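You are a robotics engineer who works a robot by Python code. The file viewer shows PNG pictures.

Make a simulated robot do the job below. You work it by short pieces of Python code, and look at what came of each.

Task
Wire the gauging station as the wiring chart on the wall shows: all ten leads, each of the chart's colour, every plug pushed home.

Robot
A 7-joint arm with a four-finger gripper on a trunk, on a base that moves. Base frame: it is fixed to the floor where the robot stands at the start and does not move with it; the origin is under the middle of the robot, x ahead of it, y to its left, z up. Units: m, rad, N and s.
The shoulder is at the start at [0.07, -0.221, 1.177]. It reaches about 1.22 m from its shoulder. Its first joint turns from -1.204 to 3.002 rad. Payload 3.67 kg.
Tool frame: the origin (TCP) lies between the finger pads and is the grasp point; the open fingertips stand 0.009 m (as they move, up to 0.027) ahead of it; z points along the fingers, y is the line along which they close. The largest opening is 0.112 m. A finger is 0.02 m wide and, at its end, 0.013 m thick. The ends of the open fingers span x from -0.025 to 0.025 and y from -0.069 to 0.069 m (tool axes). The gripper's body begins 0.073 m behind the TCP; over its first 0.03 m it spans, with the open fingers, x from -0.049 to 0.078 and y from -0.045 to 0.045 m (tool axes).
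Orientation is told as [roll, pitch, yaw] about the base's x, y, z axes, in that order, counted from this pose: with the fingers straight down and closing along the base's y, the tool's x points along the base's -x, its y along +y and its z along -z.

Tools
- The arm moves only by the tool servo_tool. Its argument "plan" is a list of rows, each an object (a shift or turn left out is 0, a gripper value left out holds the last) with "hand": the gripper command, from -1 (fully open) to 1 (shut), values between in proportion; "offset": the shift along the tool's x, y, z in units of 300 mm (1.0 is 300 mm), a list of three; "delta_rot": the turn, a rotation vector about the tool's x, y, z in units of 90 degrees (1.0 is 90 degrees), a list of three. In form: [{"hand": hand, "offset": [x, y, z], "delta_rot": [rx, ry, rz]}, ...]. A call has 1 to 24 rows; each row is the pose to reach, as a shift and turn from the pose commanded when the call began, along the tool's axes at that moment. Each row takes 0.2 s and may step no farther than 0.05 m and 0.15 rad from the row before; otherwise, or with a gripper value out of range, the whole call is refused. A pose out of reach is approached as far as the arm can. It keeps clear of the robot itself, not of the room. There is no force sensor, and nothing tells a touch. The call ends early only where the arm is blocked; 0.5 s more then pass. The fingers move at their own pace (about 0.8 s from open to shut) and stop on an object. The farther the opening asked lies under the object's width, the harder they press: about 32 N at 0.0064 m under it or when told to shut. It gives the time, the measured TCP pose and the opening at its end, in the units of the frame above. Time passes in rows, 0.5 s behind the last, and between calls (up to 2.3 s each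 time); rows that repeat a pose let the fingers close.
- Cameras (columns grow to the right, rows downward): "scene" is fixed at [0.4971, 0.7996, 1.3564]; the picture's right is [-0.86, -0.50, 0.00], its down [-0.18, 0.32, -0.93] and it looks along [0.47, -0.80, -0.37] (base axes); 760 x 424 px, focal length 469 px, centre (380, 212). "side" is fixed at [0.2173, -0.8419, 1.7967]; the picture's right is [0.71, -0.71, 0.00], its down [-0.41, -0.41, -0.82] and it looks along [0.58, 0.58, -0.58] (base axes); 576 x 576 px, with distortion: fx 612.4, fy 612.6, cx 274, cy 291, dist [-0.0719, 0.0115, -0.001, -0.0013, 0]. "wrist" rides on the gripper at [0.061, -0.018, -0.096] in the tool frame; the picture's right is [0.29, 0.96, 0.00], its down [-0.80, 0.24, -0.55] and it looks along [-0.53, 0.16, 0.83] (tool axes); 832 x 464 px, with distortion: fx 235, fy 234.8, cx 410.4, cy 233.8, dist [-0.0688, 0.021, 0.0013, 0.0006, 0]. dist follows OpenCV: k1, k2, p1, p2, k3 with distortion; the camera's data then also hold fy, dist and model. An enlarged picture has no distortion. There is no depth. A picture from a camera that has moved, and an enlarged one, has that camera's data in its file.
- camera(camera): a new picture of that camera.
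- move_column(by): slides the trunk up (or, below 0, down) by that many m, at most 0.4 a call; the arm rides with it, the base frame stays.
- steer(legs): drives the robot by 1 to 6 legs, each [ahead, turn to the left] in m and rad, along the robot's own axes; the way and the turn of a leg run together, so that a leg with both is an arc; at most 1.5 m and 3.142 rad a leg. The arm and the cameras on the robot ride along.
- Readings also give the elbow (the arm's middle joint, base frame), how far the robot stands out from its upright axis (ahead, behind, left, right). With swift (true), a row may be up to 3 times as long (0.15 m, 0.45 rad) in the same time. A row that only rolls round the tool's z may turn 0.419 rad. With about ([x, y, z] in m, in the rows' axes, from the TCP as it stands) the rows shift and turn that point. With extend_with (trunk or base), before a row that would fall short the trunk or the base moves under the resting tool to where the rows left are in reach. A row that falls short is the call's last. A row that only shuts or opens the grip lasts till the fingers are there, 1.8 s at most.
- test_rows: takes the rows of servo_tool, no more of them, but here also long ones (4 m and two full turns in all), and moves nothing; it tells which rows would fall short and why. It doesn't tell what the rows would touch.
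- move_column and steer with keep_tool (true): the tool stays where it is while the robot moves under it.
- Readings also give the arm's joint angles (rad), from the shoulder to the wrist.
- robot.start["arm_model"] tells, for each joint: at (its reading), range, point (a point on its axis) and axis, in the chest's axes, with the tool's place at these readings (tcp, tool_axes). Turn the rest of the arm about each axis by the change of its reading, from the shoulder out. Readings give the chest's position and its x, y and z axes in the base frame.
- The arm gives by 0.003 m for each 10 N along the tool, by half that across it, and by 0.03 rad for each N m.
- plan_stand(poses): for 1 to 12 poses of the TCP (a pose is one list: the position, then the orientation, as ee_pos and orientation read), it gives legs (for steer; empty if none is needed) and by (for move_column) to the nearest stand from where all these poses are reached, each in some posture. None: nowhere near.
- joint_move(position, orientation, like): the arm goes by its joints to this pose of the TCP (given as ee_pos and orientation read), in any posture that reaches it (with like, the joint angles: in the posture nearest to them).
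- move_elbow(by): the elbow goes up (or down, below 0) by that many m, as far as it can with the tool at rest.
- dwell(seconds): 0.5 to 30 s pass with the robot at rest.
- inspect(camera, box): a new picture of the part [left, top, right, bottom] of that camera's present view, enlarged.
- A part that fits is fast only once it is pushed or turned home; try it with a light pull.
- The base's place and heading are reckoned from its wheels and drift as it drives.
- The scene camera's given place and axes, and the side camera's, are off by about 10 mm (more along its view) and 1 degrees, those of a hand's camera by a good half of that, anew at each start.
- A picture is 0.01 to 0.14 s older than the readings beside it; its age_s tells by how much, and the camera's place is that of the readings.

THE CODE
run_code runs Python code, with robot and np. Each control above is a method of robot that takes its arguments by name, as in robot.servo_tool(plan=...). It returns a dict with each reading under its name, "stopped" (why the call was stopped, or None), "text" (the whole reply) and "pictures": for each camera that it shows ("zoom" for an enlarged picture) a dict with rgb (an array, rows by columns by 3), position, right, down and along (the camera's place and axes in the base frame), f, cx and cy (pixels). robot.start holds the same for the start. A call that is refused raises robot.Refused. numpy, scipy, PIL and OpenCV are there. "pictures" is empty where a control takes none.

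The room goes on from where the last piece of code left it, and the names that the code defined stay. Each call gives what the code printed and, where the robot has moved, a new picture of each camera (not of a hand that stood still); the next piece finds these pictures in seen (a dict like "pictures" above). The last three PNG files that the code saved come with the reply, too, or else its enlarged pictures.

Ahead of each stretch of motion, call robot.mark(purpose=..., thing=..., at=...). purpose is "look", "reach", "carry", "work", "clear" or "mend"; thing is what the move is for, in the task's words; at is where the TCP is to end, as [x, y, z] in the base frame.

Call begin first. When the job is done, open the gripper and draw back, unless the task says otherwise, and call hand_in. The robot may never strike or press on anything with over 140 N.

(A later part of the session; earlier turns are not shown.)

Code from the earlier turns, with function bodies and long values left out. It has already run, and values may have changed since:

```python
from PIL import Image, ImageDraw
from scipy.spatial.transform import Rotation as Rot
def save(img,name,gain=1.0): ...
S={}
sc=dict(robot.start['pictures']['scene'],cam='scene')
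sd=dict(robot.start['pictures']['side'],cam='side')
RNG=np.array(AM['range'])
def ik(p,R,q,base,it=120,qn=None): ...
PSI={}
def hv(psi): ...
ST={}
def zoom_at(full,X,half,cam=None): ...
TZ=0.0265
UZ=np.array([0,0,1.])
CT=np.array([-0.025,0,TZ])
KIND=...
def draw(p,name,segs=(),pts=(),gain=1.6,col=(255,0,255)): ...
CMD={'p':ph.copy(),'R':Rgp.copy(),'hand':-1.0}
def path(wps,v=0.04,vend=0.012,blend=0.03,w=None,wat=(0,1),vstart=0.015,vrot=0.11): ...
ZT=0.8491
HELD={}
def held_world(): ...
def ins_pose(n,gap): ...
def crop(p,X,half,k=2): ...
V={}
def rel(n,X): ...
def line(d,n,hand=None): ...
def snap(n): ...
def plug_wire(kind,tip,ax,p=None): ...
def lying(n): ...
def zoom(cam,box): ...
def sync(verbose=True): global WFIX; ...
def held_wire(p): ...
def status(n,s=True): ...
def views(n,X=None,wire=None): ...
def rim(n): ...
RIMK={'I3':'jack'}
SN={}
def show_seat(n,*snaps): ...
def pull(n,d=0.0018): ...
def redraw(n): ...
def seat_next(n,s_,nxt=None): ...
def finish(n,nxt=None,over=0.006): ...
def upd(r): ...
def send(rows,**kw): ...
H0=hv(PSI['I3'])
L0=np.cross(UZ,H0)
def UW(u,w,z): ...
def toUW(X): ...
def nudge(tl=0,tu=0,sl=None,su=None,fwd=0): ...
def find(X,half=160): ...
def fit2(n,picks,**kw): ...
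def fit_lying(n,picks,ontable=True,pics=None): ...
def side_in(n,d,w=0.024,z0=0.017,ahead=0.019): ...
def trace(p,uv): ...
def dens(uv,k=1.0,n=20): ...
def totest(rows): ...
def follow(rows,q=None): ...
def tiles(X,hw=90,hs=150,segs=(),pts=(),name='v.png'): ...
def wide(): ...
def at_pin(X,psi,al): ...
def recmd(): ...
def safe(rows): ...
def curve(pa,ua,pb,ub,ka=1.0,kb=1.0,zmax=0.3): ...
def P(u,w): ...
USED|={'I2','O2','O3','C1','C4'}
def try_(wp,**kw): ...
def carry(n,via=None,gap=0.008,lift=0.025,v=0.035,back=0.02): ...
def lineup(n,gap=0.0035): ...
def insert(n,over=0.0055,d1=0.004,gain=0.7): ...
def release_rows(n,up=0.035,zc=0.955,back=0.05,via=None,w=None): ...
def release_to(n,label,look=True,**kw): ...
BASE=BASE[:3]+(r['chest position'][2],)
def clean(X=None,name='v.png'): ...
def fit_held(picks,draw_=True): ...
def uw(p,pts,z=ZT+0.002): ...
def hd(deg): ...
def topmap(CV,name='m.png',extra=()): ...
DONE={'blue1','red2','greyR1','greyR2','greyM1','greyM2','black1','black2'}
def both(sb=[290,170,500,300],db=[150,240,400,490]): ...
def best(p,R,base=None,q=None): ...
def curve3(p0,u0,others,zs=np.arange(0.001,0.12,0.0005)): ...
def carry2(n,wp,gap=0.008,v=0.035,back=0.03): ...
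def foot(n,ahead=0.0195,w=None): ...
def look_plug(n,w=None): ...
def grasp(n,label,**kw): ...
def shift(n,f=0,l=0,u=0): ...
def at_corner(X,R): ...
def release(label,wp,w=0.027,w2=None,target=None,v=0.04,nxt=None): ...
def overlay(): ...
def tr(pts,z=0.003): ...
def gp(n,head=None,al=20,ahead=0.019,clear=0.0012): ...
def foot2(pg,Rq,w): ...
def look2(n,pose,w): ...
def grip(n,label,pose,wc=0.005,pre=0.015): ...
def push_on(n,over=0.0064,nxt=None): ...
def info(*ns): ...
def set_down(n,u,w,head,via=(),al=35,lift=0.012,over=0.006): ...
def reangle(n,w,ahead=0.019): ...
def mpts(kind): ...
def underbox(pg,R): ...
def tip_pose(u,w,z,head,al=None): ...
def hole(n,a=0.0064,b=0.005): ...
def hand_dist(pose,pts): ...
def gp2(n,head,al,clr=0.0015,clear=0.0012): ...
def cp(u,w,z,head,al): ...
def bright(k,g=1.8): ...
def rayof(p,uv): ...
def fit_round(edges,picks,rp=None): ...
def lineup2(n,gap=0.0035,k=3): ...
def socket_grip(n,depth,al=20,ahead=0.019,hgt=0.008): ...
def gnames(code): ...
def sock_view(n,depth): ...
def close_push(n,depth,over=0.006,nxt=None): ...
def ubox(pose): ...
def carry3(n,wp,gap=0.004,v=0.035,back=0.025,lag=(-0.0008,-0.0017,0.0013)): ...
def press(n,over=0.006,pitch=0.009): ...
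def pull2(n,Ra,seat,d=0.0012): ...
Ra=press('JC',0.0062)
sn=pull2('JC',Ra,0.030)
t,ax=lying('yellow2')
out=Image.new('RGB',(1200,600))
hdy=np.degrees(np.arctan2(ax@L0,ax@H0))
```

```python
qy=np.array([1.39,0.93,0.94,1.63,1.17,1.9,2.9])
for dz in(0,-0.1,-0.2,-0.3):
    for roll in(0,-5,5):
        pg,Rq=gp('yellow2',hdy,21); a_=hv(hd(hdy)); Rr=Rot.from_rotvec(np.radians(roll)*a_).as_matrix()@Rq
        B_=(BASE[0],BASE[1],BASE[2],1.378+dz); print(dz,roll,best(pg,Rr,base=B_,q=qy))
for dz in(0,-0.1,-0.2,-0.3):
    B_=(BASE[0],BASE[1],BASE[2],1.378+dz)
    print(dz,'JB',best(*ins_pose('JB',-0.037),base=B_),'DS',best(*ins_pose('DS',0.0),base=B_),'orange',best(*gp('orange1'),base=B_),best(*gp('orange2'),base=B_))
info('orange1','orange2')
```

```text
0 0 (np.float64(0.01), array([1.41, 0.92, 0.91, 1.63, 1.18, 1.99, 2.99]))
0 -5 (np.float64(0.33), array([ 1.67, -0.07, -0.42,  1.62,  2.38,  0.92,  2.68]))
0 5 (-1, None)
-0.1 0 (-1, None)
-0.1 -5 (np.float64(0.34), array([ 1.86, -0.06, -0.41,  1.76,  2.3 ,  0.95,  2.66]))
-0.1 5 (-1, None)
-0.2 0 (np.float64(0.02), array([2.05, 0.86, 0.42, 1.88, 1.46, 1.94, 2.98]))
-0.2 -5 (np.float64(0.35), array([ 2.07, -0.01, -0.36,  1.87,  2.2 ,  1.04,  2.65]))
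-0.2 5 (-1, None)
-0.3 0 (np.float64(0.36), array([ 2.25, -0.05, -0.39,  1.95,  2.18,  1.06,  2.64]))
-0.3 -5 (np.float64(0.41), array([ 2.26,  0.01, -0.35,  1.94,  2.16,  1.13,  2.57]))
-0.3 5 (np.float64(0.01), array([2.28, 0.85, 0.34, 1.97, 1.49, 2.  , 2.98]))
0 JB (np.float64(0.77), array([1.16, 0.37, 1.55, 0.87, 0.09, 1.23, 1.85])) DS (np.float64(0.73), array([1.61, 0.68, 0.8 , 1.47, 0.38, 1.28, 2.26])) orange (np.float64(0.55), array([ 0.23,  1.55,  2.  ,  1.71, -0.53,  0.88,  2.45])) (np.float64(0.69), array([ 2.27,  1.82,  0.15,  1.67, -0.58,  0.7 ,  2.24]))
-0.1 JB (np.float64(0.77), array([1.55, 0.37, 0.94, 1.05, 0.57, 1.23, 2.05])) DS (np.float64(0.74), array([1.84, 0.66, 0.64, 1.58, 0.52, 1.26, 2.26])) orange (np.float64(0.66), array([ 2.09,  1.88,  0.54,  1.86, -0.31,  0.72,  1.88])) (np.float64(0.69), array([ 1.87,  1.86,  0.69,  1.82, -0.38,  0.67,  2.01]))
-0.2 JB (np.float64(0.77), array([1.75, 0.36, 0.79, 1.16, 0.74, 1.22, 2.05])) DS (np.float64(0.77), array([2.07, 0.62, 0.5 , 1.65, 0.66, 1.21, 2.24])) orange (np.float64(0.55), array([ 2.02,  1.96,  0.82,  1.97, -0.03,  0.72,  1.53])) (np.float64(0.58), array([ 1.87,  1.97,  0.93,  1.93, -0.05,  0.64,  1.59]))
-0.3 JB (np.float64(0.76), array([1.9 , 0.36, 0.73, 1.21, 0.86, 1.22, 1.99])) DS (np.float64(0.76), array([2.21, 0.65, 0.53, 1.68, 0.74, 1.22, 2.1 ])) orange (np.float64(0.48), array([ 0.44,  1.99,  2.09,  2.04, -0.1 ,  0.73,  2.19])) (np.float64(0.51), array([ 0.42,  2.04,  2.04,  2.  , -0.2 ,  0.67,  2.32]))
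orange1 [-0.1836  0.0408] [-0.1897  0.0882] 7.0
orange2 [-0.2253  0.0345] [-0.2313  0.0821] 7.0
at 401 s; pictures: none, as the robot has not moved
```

```python
def rolled(pose,deg,up=0.0):
    p_,R_=pose; a_=R_[:,2]*[1,1,0]; a_/=np.linalg.norm(a_); c_=p_+R_@CT; c_=np.array([c_[0],c_[1],ZT+0.0072]); Q=Rot.from_rotvec(np.radians(deg)*a_).as_matrix()
    return c_+Q@(p_-c_)+up*UZ,Q@R_
for roll,al in((-4,22),(-5,22),(-6,21)):
    pose=rolled(gp('yellow2',hdy+1,al,ahead=0.0202),roll,up=0.0011); pg,Rq=pose
    wp=[cp(0.41,0.135,0.115,-12,21),rolled(cp(0.15,0.22,0.115,-52,al),0),(pg+0.06*UZ,Rq),(pg,Rq)]
    hh=CMD['R'][:,2]*[1,1,0]; hh/=np.linalg.norm(hh)
    rows=try_([(CMD['p']-0.035*hh+0.018*UZ,CMD['R'])]+wp,v=0.04,vend=0.01,blend=0.02)
    print([round(1000*((pg+Rq@np.array([-0.025,y,TZ]))[2]-ZT),1) for y in(-0.025,-0.012,0.012,0.025)])
print(robot.test_rows(plan=totest(rows[::2]+rows[-1:]))['text'])
q=np.array(ST['joint angles'])
for p_,R_,_ in rows:
    q,e,el=ik(p_,R_,q,BASE); print(q.round(2),el.round(2))
```

```text
21 (array([1.47, 0.89, 0.81, 1.62, 1.24, 1.92, 2.94]), array([0.04, 0.  , 1.32]), np.float64(0.0)) every row is in reach
[np.float64(0.6), np.float64(1.5), np.float64(3.2), np.float64(4.1)]
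21 (array([1.47, 0.89, 0.81, 1.62, 1.25, 1.92, 2.92]), array([0.05, 0.  , 1.32]), np.float64(0.0)) every row is in reach
[np.float64(0.1), np.float64(1.3), np.float64(3.4), np.float64(4.5)]
21 (array([1.47, 0.87, 0.8 , 1.61, 1.26, 1.93, 2.91]), array([0.04, 0.  , 1.32]), np.float64(0.0)) every row is in reach
[np.float64(-0.3), np.float64(1.1), np.float64(3.6), np.float64(4.9)]
every row is in reach
[1.51 0.34 0.74 1.08 0.61 1.2  2.27] [0.72 0.01 1.33]
[1.55 0.35 0.74 1.16 0.61 1.24 2.28] [0.72 0.01 1.34]
[1.58 0.38 0.74 1.26 0.63 1.33 2.31] [ 0.72 -0.01  1.36]
[1.63 0.41 0.75 1.36 0.67 1.43 2.34] [ 0.73 -0.02  1.38]
[1.66 0.45 0.75 1.44 0.7  1.53 2.37] [ 0.73 -0.04  1.4 ]
[1.66 0.48 0.76 1.49 0.75 1.62 2.42] [ 0.73 -0.06  1.4 ]
[1.66 0.52 0.77 1.54 0.8  1.7  2.48] [ 0.74 -0.08  1.4 ]
[1.67 0.55 0.77 1.58 0.86 1.77 2.53] [ 0.74 -0.09  1.4 ]
[1.67 0.59 0.77 1.62 0.92 1.83 2.6 ] [ 0.74 -0.12  1.4 ]
[1.67 0.63 0.77 1.65 0.98 1.88 2.66] [ 0.74 -0.14  1.4 ]
[1.68 0.67 0.76 1.68 1.05 1.92 2.73] [ 0.74 -0.16  1.4 ]
[1.67 0.72 0.75 1.7  1.11 1.95 2.78] [ 0.74 -0.18  1.4 ]
[1.66 0.76 0.74 1.71 1.16 1.96 2.82] [ 0.74 -0.2   1.39]
[1.65 0.8  0.74 1.71 1.21 1.96 2.85] [ 0.73 -0.22  1.39]
[1.64 0.84 0.73 1.71 1.25 1.96 2.87] [ 0.73 -0.24  1.38]
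[1.62 0.87 0.73 1.71 1.28 1.97 2.89] [ 0.73 -0.26  1.37]
[1.6  0.9  0.74 1.69 1.31 1.96 2.9 ] [ 0.72 -0.27  1.37]
[1.56 0.9  0.76 1.67 1.29 1.96 2.9 ] [ 0.72 -0.27  1.35]
[1.52 0.89 0.78 1.64 1.28 1.94 2.9 ] [ 0.72 -0.27  1.34]
[1.5  0.88 0.79 1.62 1.27 1.94 2.91] [ 0.72 -0.27  1.33]
[1.47 0.87 0.8  1.61 1.26 1.93 2.91] [ 0.72 -0.26  1.32]
at 401 s; pictures: scene, wrist, side
```

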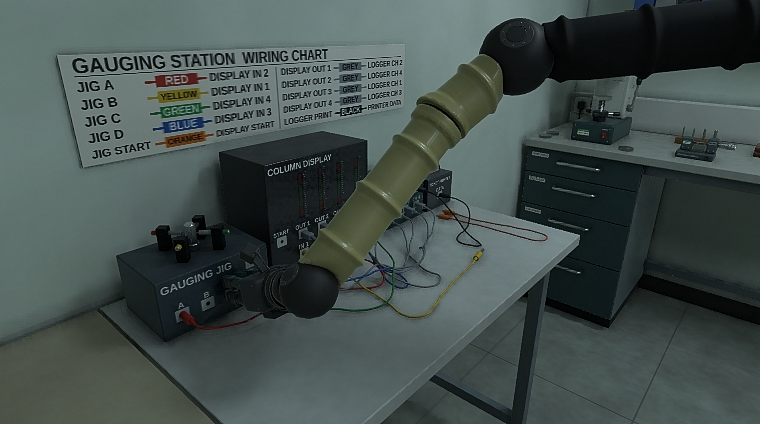

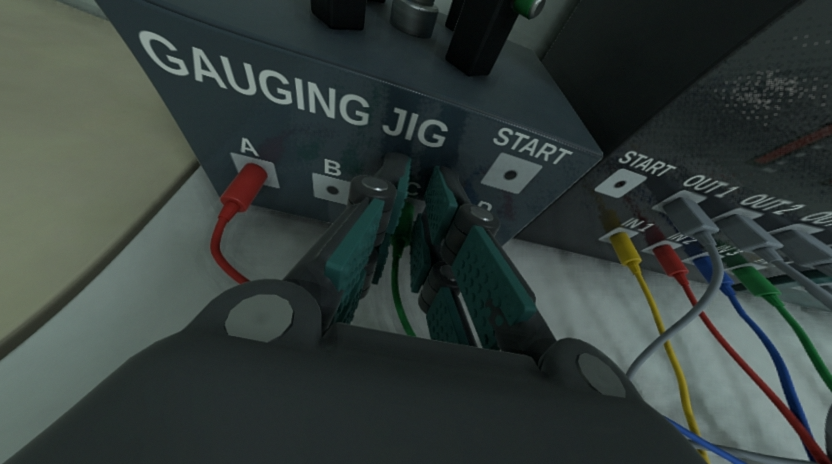

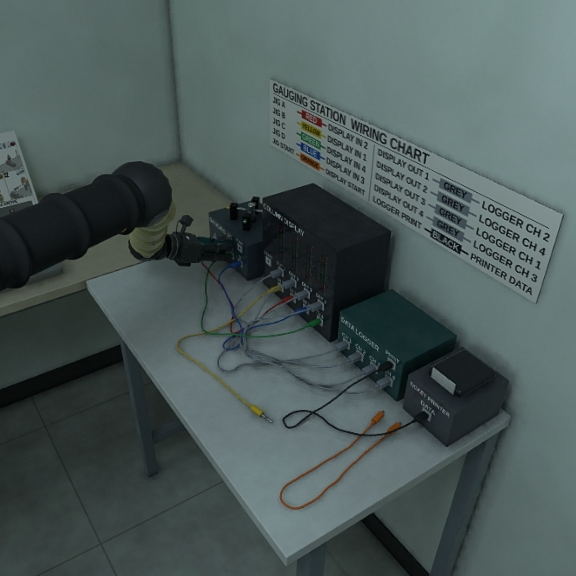

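```python
pose=rolled(gp('yellow2',hdy+1,22,ahead=0.0202),-4,up=0.0009); pg,Rq=pose
pm,Rm=rolled(gp('yellow2',hdy+5,25,ahead=0.0202),-4)
wp=[cp(0.41,0.135,0.115,-10,25),cp(0.15,0.22,0.105,-46,29),(pm+0.065*UZ,Rm),(pg+0.03*UZ,Rq)]
rows=try_([(CMD['p']-0.035*hh+0.018*UZ,CMD['R'])]+wp,v=0.04,vend=0.01,blend=0.02)
release('yellow lead',wp,w=0.025,target=pg); look2('yellow2',pose,0.025)
out=Image.new('RGB',(1800,600))
for j,(n_,k) in enumerate((('JC','s'),('JD','s'),('JC','d'))): out.paste(draw(snap(n_)[k],None,segs=rim(n_),gain=2.4),(600*j,0))
out.save('c.png'); print(ST["joints allow a turn about the tool's z of"],ST['joint angles'])
```

```text
20 (array([1.56, 0.9 , 0.76, 1.67, 1.28, 1.93, 2.94]), array([0.06, 0.  , 1.33]), np.float64(0.0)) every row is in reach
t 402.6 w 0.0246 err [ 0.4 -0.6  1.1] [-2.  0.  3.] q [1.6 0.4 0.7 1.2 0.6 1.2 2.3] elz 1.3441
t 406.7 w 0.0246 err [1.4 0.5 1.7] [-1. -2. -3.] q [1.7 0.8 0.5 1.7 1.4 1.8 3. ] elz 1.3936
  pnp [] [0. 0. 0. 0. 0. 0.] res None true-cmd [0.6 0.7 0.7]
[0.0, -5.934] [1.719, 0.782, 0.497, 1.691, 1.429, 1.782, 2.978]
at 407 s; pictures: scene, wrist, side, v.png, c.png
```

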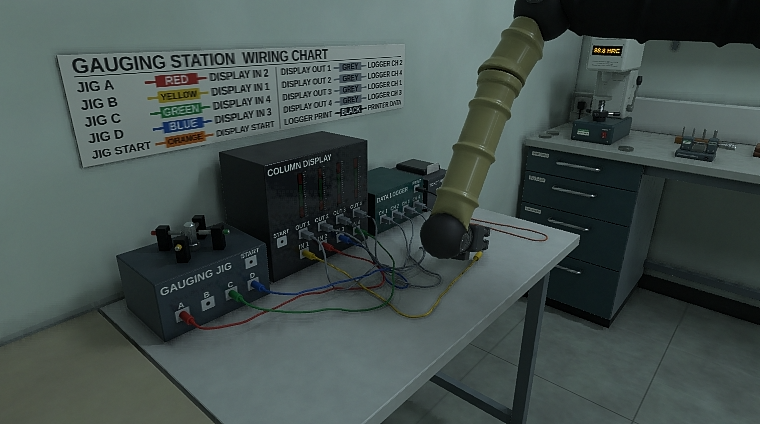

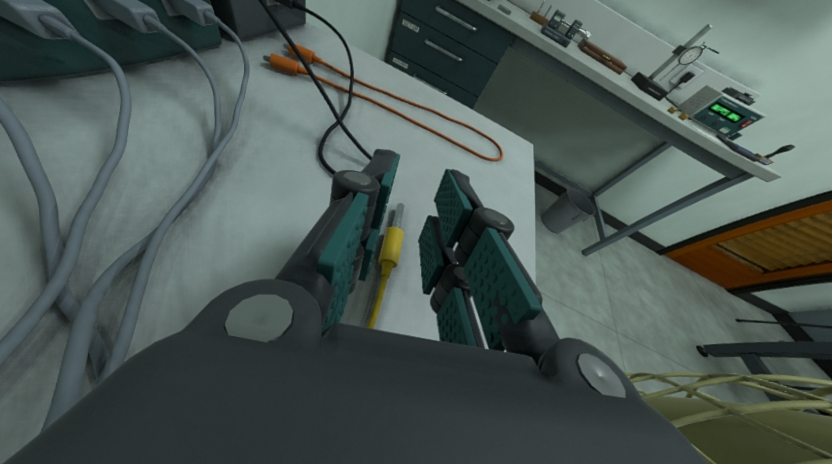

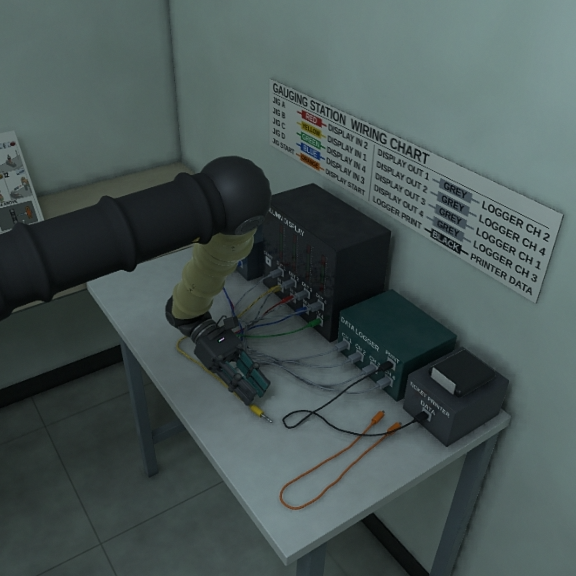

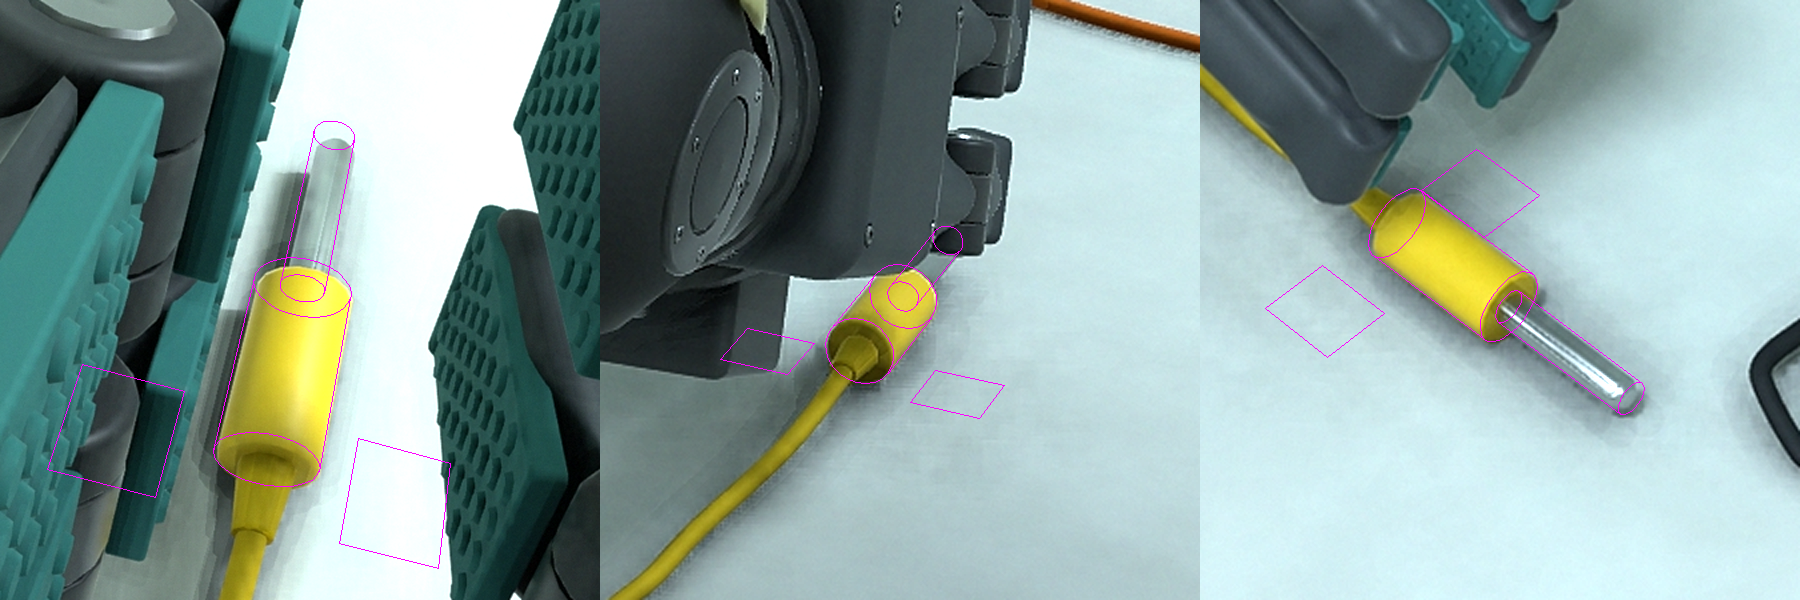

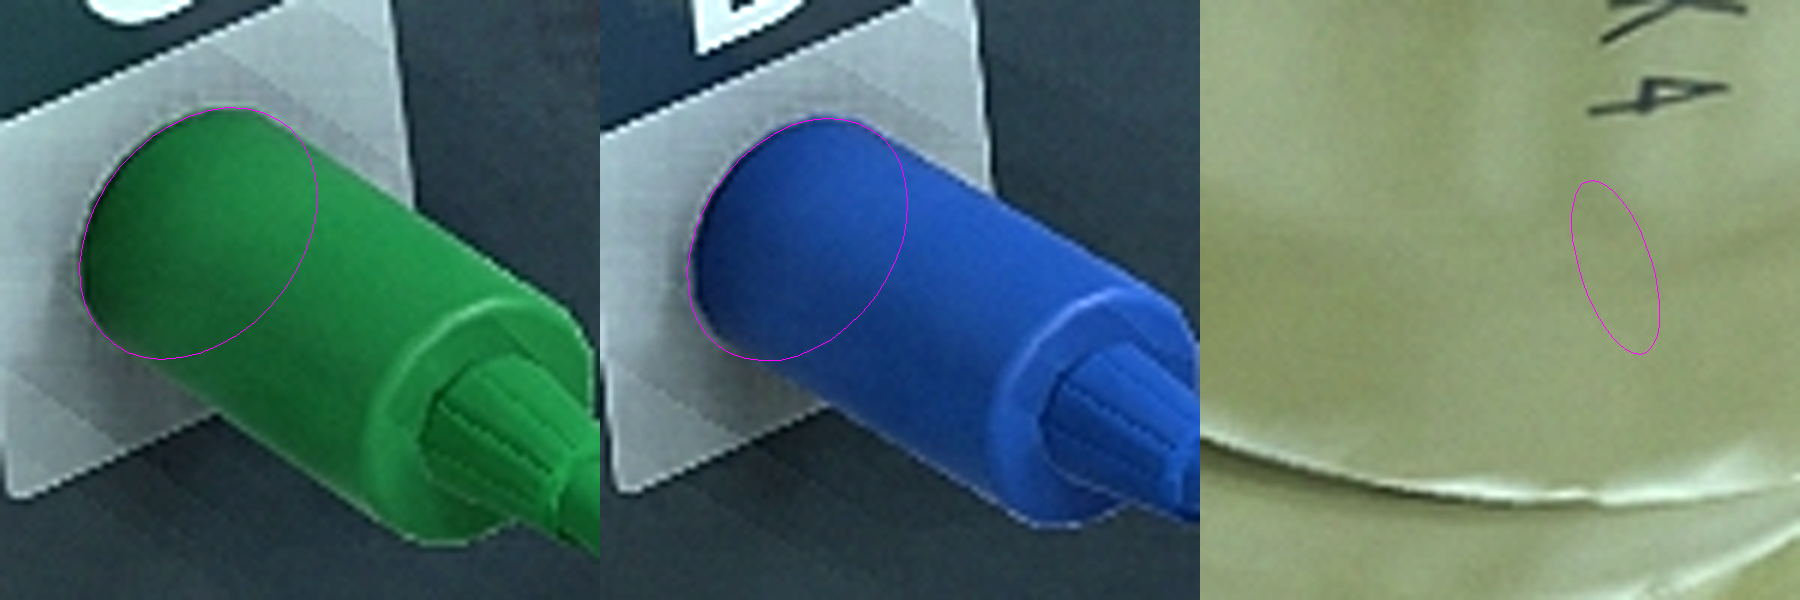

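```python
shift('yellow2',f=-0.5,u=-0.8)
pose=rolled(gp('yellow2',hdy+0.7,22,ahead=0.0197),-4,up=0.0002)
safe(path([pose],v=0.02))
grip('yellow2','yellow lead',pose); overlay()
```

```text
t 408.3 w 0.0142 err [1.3 0.  0.9] [-5.  1.  3.] q [1.7 0.8 0.5 1.6 1.4 1.8 3. ] elz 1.3702
  pnp [] [0. 0. 0. 0. 0. 0.] res None true-cmd [ 0.1 -0.6 -0.1]
  held {'kind': 'jack', 'tip': array([-0.0011,  0.    ,  0.069 ]), 'ax': array([0.3634, 0.    , 0.9316]), 'label': 'yellow lead'}
  pnp [] [0. 0. 0. 0. 0. 0.] res None true-cmd [ 0.1 -0.6 -0.1]
at 408 s; pictures: scene, wrist, side, v.png
```

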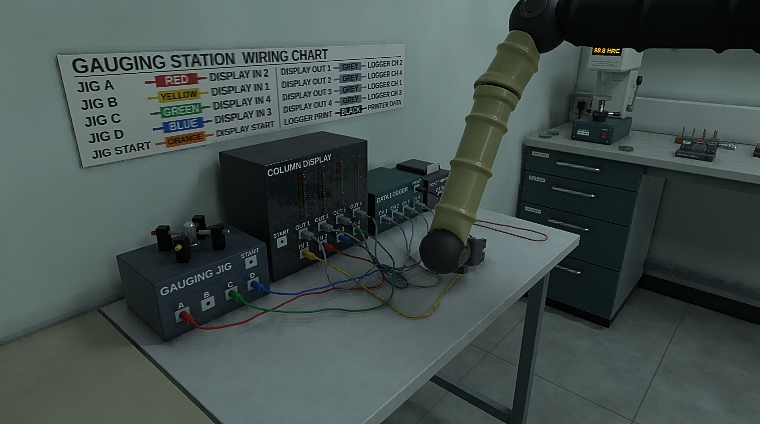

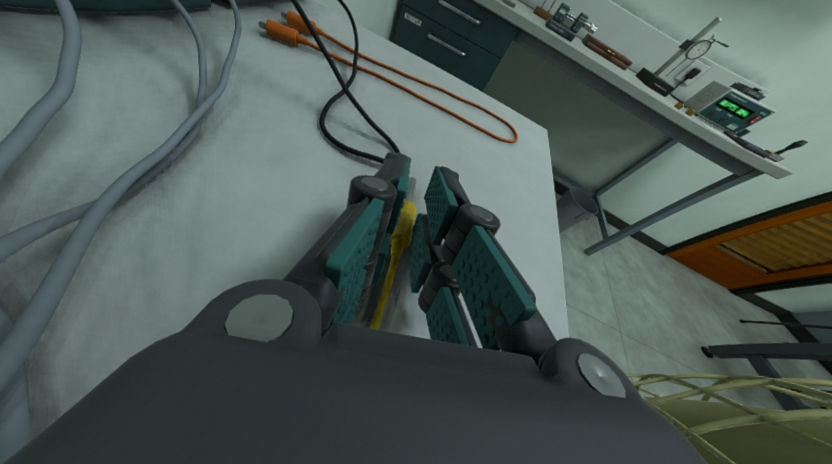

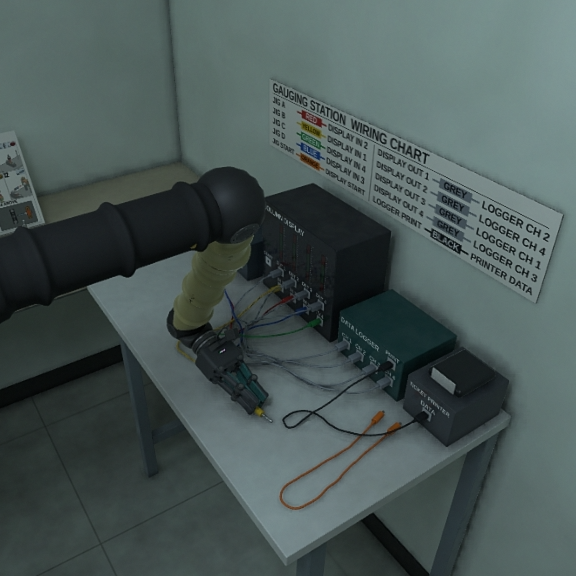

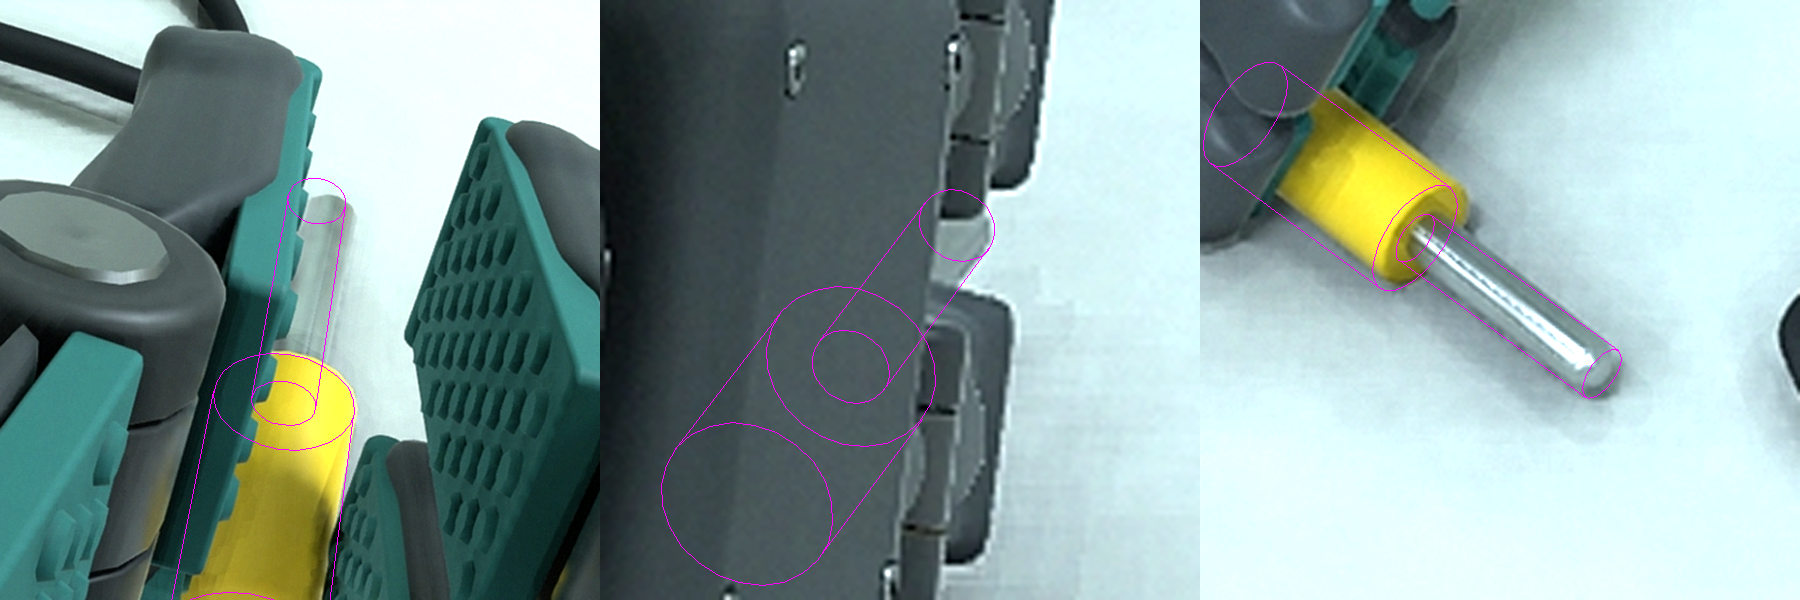

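```python
nudge(tl=-0.7,tu=-0.8,sl=-0.1,su=-0.3)
wp=[(CMD['p']+0.035*UZ,CMD['R']),rolled(cp(0.03,0.275,0.12,-62,28),0),cp(0.15,0.275,0.21,-40,28),cp(0.31,0.255,0.235,-15,25),cp(0.46,0.185,0.14,0,22)]
pi_,Ri=ins_pose('JB',0.006)
rows=try_(wp+[(pi_-0.025*hv(PSI['JB']),Ri),(pi_,Ri)],v=0.04,vend=0.005,blend=0.02)
if rows is not None:
    carry3('JB',wp,gap=0.006,v=0.04); V['D']=zoom('side',[150,235,320,405]); save(V['D']['rgb'],'b.png',1.9)
```

```text
26 (array([1.55, 0.17, 0.5 , 1.01, 0.77, 1.1 , 2.37]), array([0.02, 0.  , 1.34]), np.float64(0.0001)) every row is in reach
t 413.9 w 0.0142 err [0.8 1.  0.4] [-3.  1.  1.] q [1.6 0.2 0.6 1.  0.7 1.2 2.3] elz 1.3292
t 414.7 w 0.0142 err [ 0.9 -0.5  0.5] [-3.  1.  2.] q [1.5 0.2 0.6 1.  0.7 1.1 2.3] elz 1.328
  pnp ['JS', 'DS'] [-1.2 -3.   1.1 -0.5 -0.1 -0. ] res 0.5 true-cmd [-1.1 -1.4  1.5]
  tip in,left,up mm [-6.   0.1  0.3] axis left,up deg [0.1 0.1] lag [-0.8 -1.6  1.5]
at 415 s; pictures: scene, wrist, side, v.png, b.png
```

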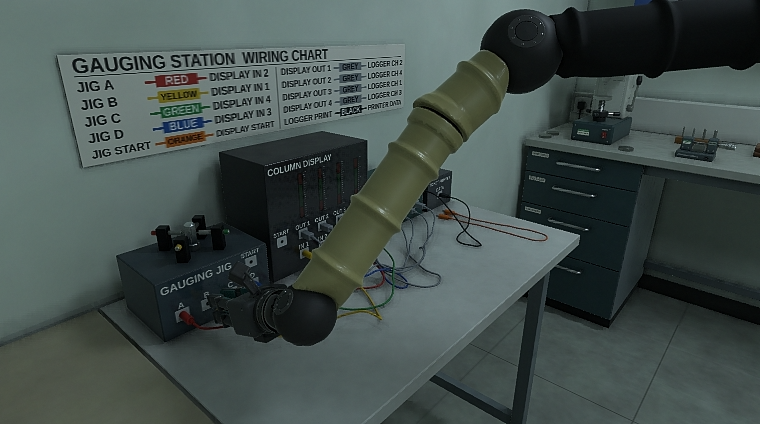

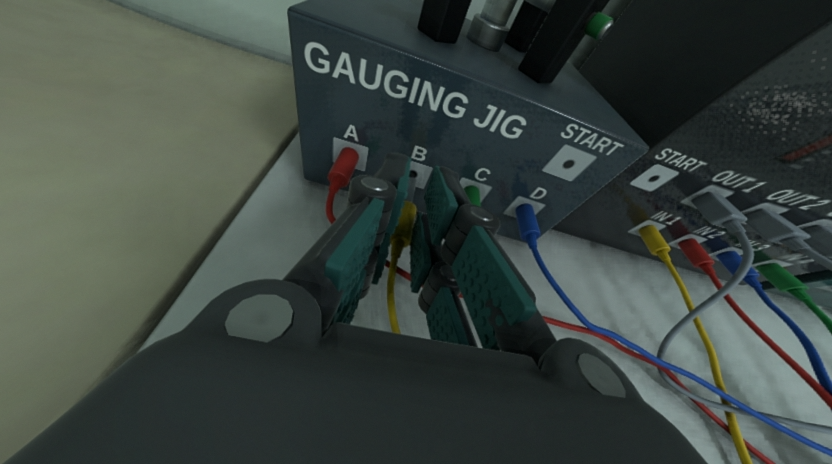

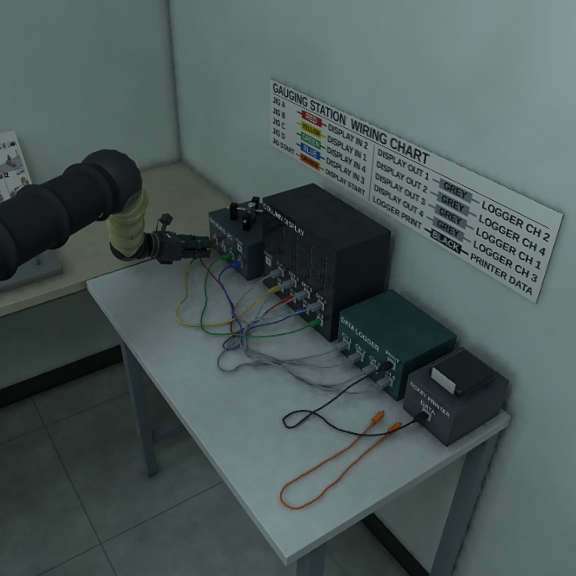

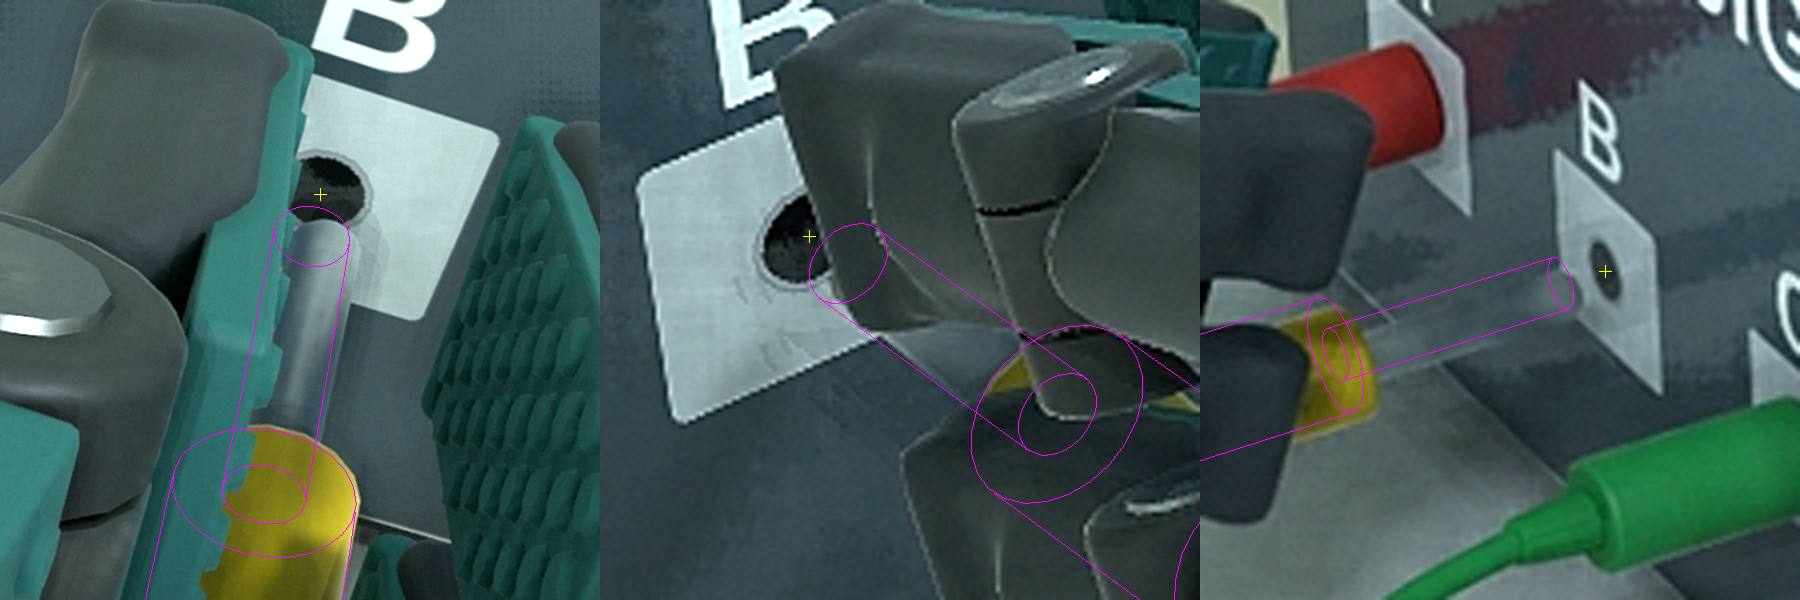

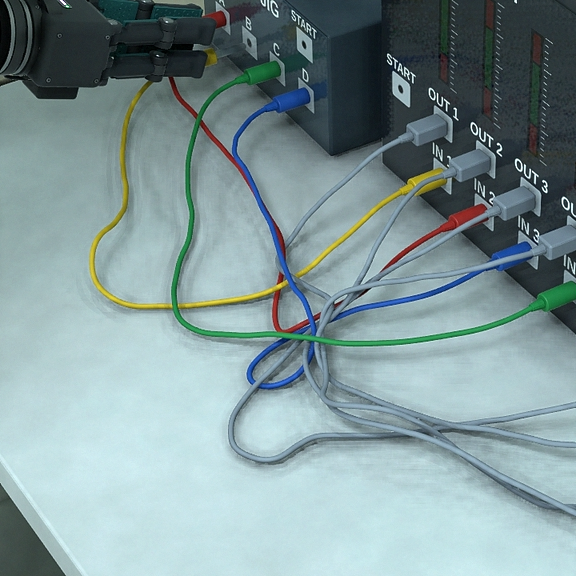

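```python
tip,ax=held_world(); X=tip-0.018*ax; f=sync()
V['w']=crop(zoom_at(f,X,70),X,230,600/460); V['s']=crop(zoom_at(sc,X,64),X,75,4); V['d']=crop(zoom_at(sd,X,48),X,75,4)
out=Image.new('RGB',(1800,600))
for i,k in enumerate('wsd'): out.paste(Image.fromarray((255*((V[k]['rgb']/255.-0.05)*2.8).clip(0,1)).astype(np.uint8)),(600*i,0))
out.save('v.png')
```

```text
pnp ['JS', 'DS'] [-1.2 -3.   1.1 -0.5 -0.1 -0. ] res 0.5 true-cmd [-1.1 -1.4  1.5]
at 415 s; pictures: v.png
```

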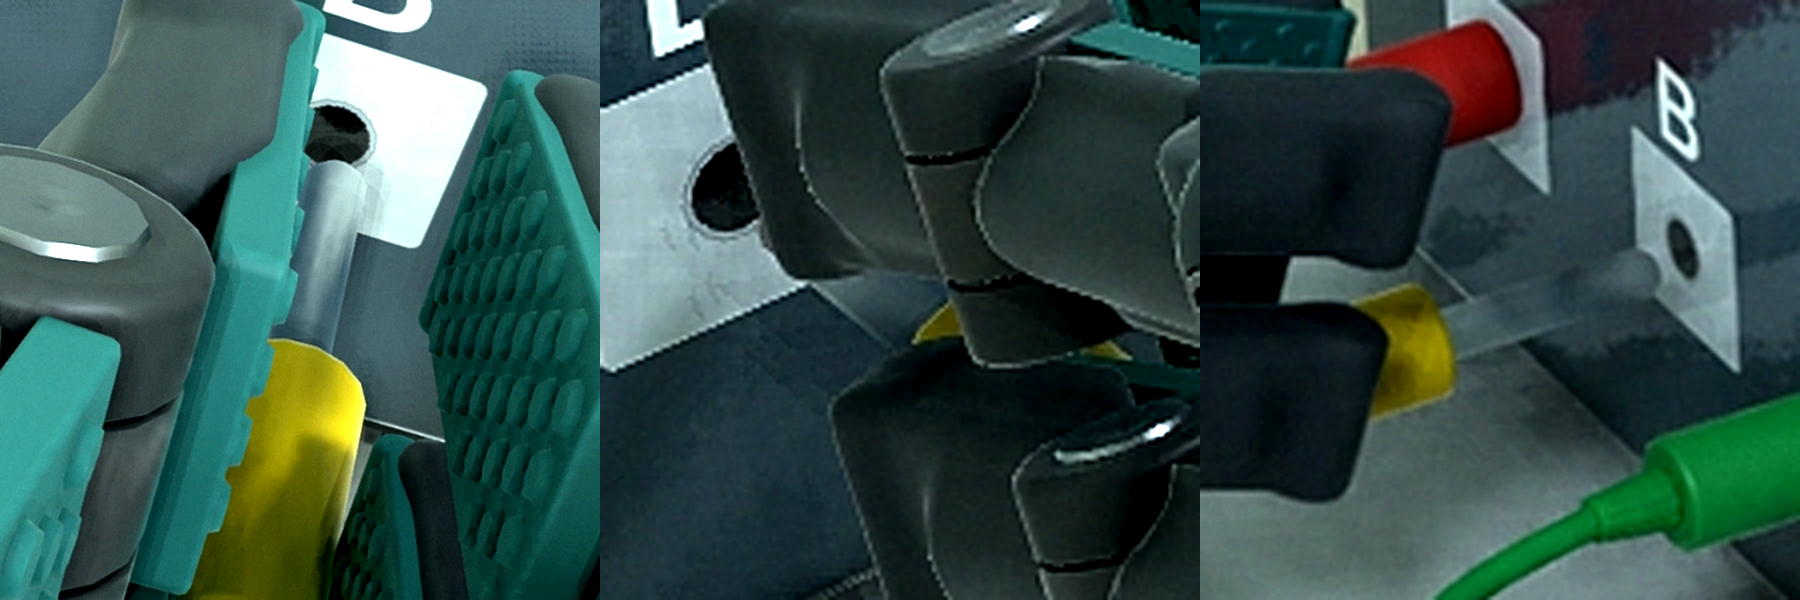

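```python
fit_round([('w','p',361,190),('w','p',333,345),('w','p',308,182),('w','p',286,315),('w','b',363,415),('w','b',342,525),('d','p',1470,301),('d','p',1600,258),('d','p',1480,351),('d','p',1620,305),('d','b',1380,293),('d','b',1400,415),('s','p',812,287),('s','p',880,340)],[('d','t',1657,267),('w','t',336,181),('d','s',1425,342)],rp=0.003)
status('JB',False)
```

```text
{'kind': 'jack', 'tip': array([-0.002 ,  0.002 ,  0.0711]), 'ax': array([0.3729, 0.0429, 0.9269]), 'label': 'yellow lead'} alpha,skew [21.9  2.5] res [-1.3 -0.  -1.4 -4.2 -0.3 -0.4 -0.   0.1 -0.2 -0.1  0.9  0.7  0.5 -0.  -1.1  0.2  0.  -0.5  0.6 -0.1 -0.6]
clearance to face [np.float64(20.0), np.float64(2.1), np.float64(0.6)]
  tip in,left,up mm [-4.4 -1.2 -0.5] axis left,up deg [-1.3  1.7] lag [-0.8 -1.6  1.5]
at 415 s; pictures: v.png
```

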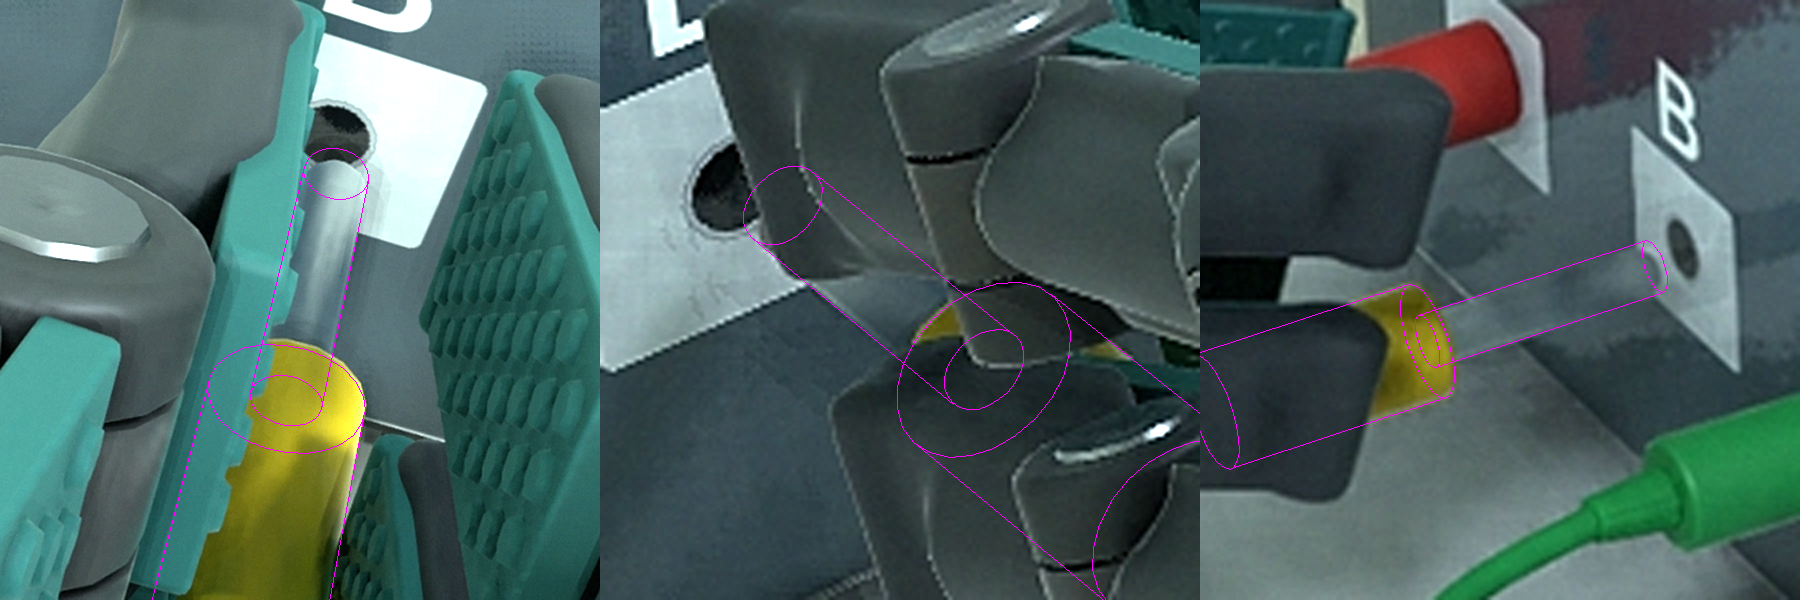

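```python
def insert2(n,over=0.0062,d1=0.004,gain=0.7,mid=0.024,pitch=0.009):
    h=hv(PSI[n]); lf=np.cross(UZ,h); k=KIND[HELD['kind']]
    tip,ax=held_world(); e=rel(n,tip)/1000; lag=rel(n,S[n]+ST['p']-CMD['p'])/1000
    rv=np.cross(ax,h); Rc=Rot.from_rotvec(rv if np.linalg.norm(rv)>0.006 else rv*0).as_matrix()
    ex=(lag-np.array([lag[0],-0.0012,0.0009]))*(1-gain); e2=e-ex
    R=Rc@CMD['R']; base=tip+Rc@(CMD['p']-tip)-e2[1]*lf-e2[2]*UZ-e[0]*h
    ST['base']=base; g=CMD['hand']
    robot.mark(purpose='work',thing=HELD['label'],at=(base+k['pin']*h).tolist())
    send([(base+d*h,R,g) for d in(max(-0.003,e[0]+0.0003),0.0005,d1)]); e=status(n)
    if e[0]<d1*1000-2.6: views(n,wire=held_wire); raise RuntimeError('blocked at the mouth')
    if k['pin']>0.02:
        send(line((mid-d1)*h,3)); e=status(n)
        if e[0]<mid*1000-4: views(n,wire=held_wire); raise RuntimeError('drags')
    RIMK[n]=HELD['kind']; Ra=press(n,over,pitch); e=status(n,False)
    if e[0]<k['pin']*1000-1.8: views(n,wire=held_wire); raise RuntimeError('not home')
    USED.add(n); sn=pull2(n,Ra,e[0]/1000)
    out=Image.new('RGB',(1800,450))
    for j,p_ in enumerate((SN[n]['s'],sn['s'],SN[n]['d'],sn['d'])): out.paste(draw(p_,None,segs=rim(n),gain=2.8).resize((450,450),Image.LANCZOS),(450*j,0))
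    out.save('c.png')
insert2('JB')
```

```text
t 415.8 w 0.0142 err [1.1 0.9 1.8] [-2.  1.  2.] q [1.6 0.2 0.6 1.  0.7 1.1 2.3] elz 1.3334
  pnp ['JS', 'DS'] [-0.7 -0.5 -0.1  0.2  0.1 -0.3] res 0.3 true-cmd [-1.9 -1.3  1. ]
  tip in,left,up mm [ 3.  -0.2 -0.6] axis left,up deg [ 0.1 -0.2] lag [-1.6 -1.7  1. ]
t 416.6 w 0.0142 err [-3.8  1.1  1.4] [-4. 12. -4.] q [1.5 0.2 0.6 1.  0.7 1.1 2.3] elz 1.3257
  pnp ['JS', 'DS'] [-0.2 -1.9  0.7 -0.1 -0.   0.1] res 0.2 true-cmd [-5.3 -0.7  1.2]
  tip in,left,up mm [19.4 -0.7 -0.9] axis left,up deg [-0.3 -0.7] lag [-5.  -1.8  1.2]
  pnp ['JS', 'DS'] [-0.2 -1.9  0.7 -0.1 -0.   0. ] res 0.2 true-cmd [-5.3 -0.7  1.2]
Traceback (most recent call last):
  File "code222", line 20, in <module>
    insert2('JB')
    ~~~~~~~^^^^^^
  File "code222", line 13, in insert2
    if e[0]<mid*1000-4: views(n,wire=held_wire); raise RuntimeError('drags')
                                                 ^^^^^^^^^^^^^^^^^^^^^^^^^^^
RuntimeError: drags
at 417 s; pictures: scene, wrist, side, v.png
```

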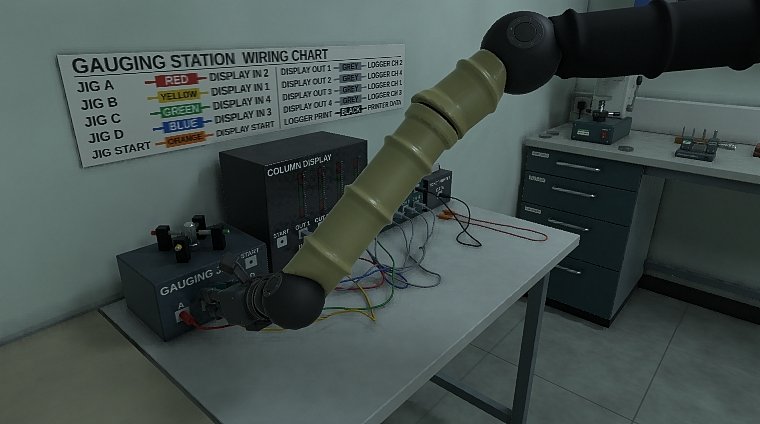

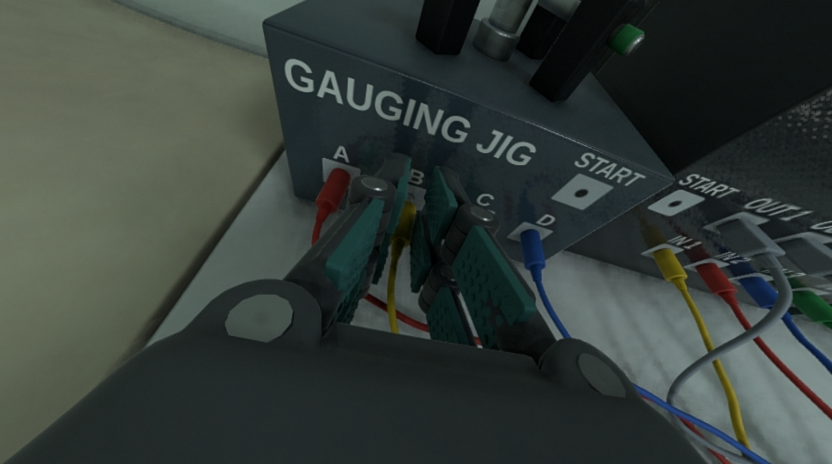

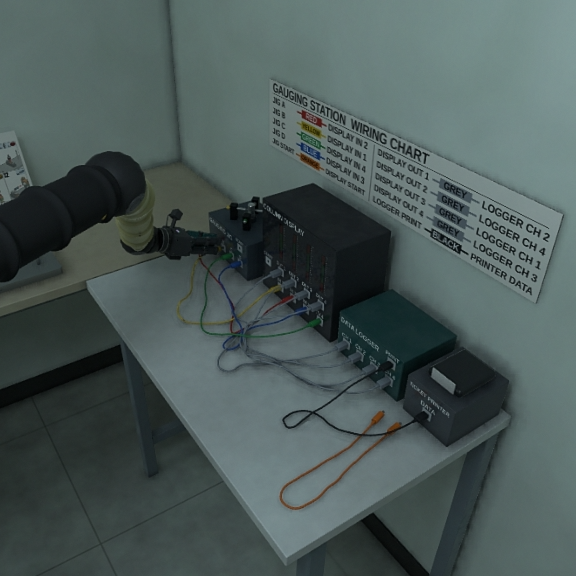

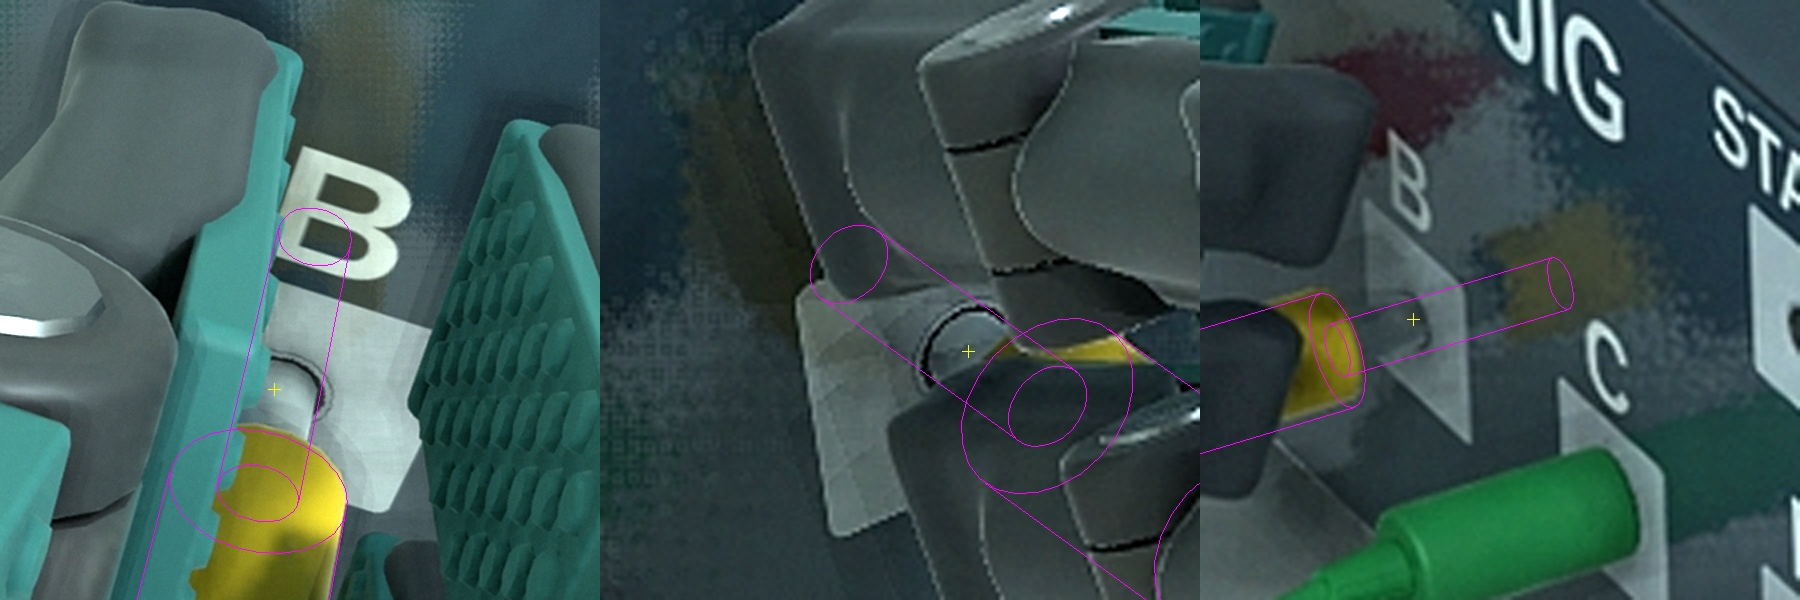

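```python
n='JB'; h=hv(PSI[n]); lf=np.cross(UZ,h); Ra=CMD['R']; ST['base']=ST['base']+0.0003*lf+0.0002*UZ
def about(p,R,rv,loc): c=p+R@loc; Q=Rot.from_rotvec(rv).as_matrix(); return c+Q@(p-c),Q@R
shl=HELD['tip']-0.02*HELD['ax']; rv=-0.012*lf+0.003*UZ
robot.mark(purpose='work',thing='yellow lead',at=(ST['base']+0.03*h).tolist())
send([about(ST['base']+d*h,Ra,rv,shl)+(CMD['hand'],) for d in(0.025,0.028)]); e=status(n)
if e[0]>22.5:
    send([about(ST['base']+d*h,Ra,rv,shl)+(CMD['hand'],) for d in(0.0325,0.0362)]); e=status(n); RIMK[n]='jack'; SN[n]=snap(n)
    if e[0]>28.2:
        USED.add(n); sn=pull2(n,Ra,e[0]/1000)
        out=Image.new('RGB',(1800,450))
        for j,p_ in enumerate((SN[n]['s'],sn['s'],SN[n]['d'],sn['d'])): out.paste(draw(p_,None,segs=rim(n),gain=2.8).resize((450,450),Image.LANCZOS),(450*j,0))
        out.save('c.png')
    else: views(n,wire=held_wire)
else: views(n,wire=held_wire)
```

```text
t 417.3 w 0.0142 err [-7.3  0.7  0.9] [-0. 18. -4.] q [1.5 0.2 0.6 1.  0.7 1.  2.3] elz 1.3219
  pnp ['JS', 'DS'] [-0.9 -1.2  2.  -0.2 -0.  -0.2] res 0.1 true-cmd [-7.8 -0.9  1.1]
  tip in,left,up mm [20.8 -0.8 -0.9] axis left,up deg [-0.  -0.3] lag [-7.5 -2.4  1.1]
  pnp ['JS', 'DS'] [-0.9 -1.2  2.  -0.2 -0.  -0.2] res 0.1 true-cmd [-7.8 -0.8  1.1]
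at 417 s; pictures: scene, wrist, side, v.png
```

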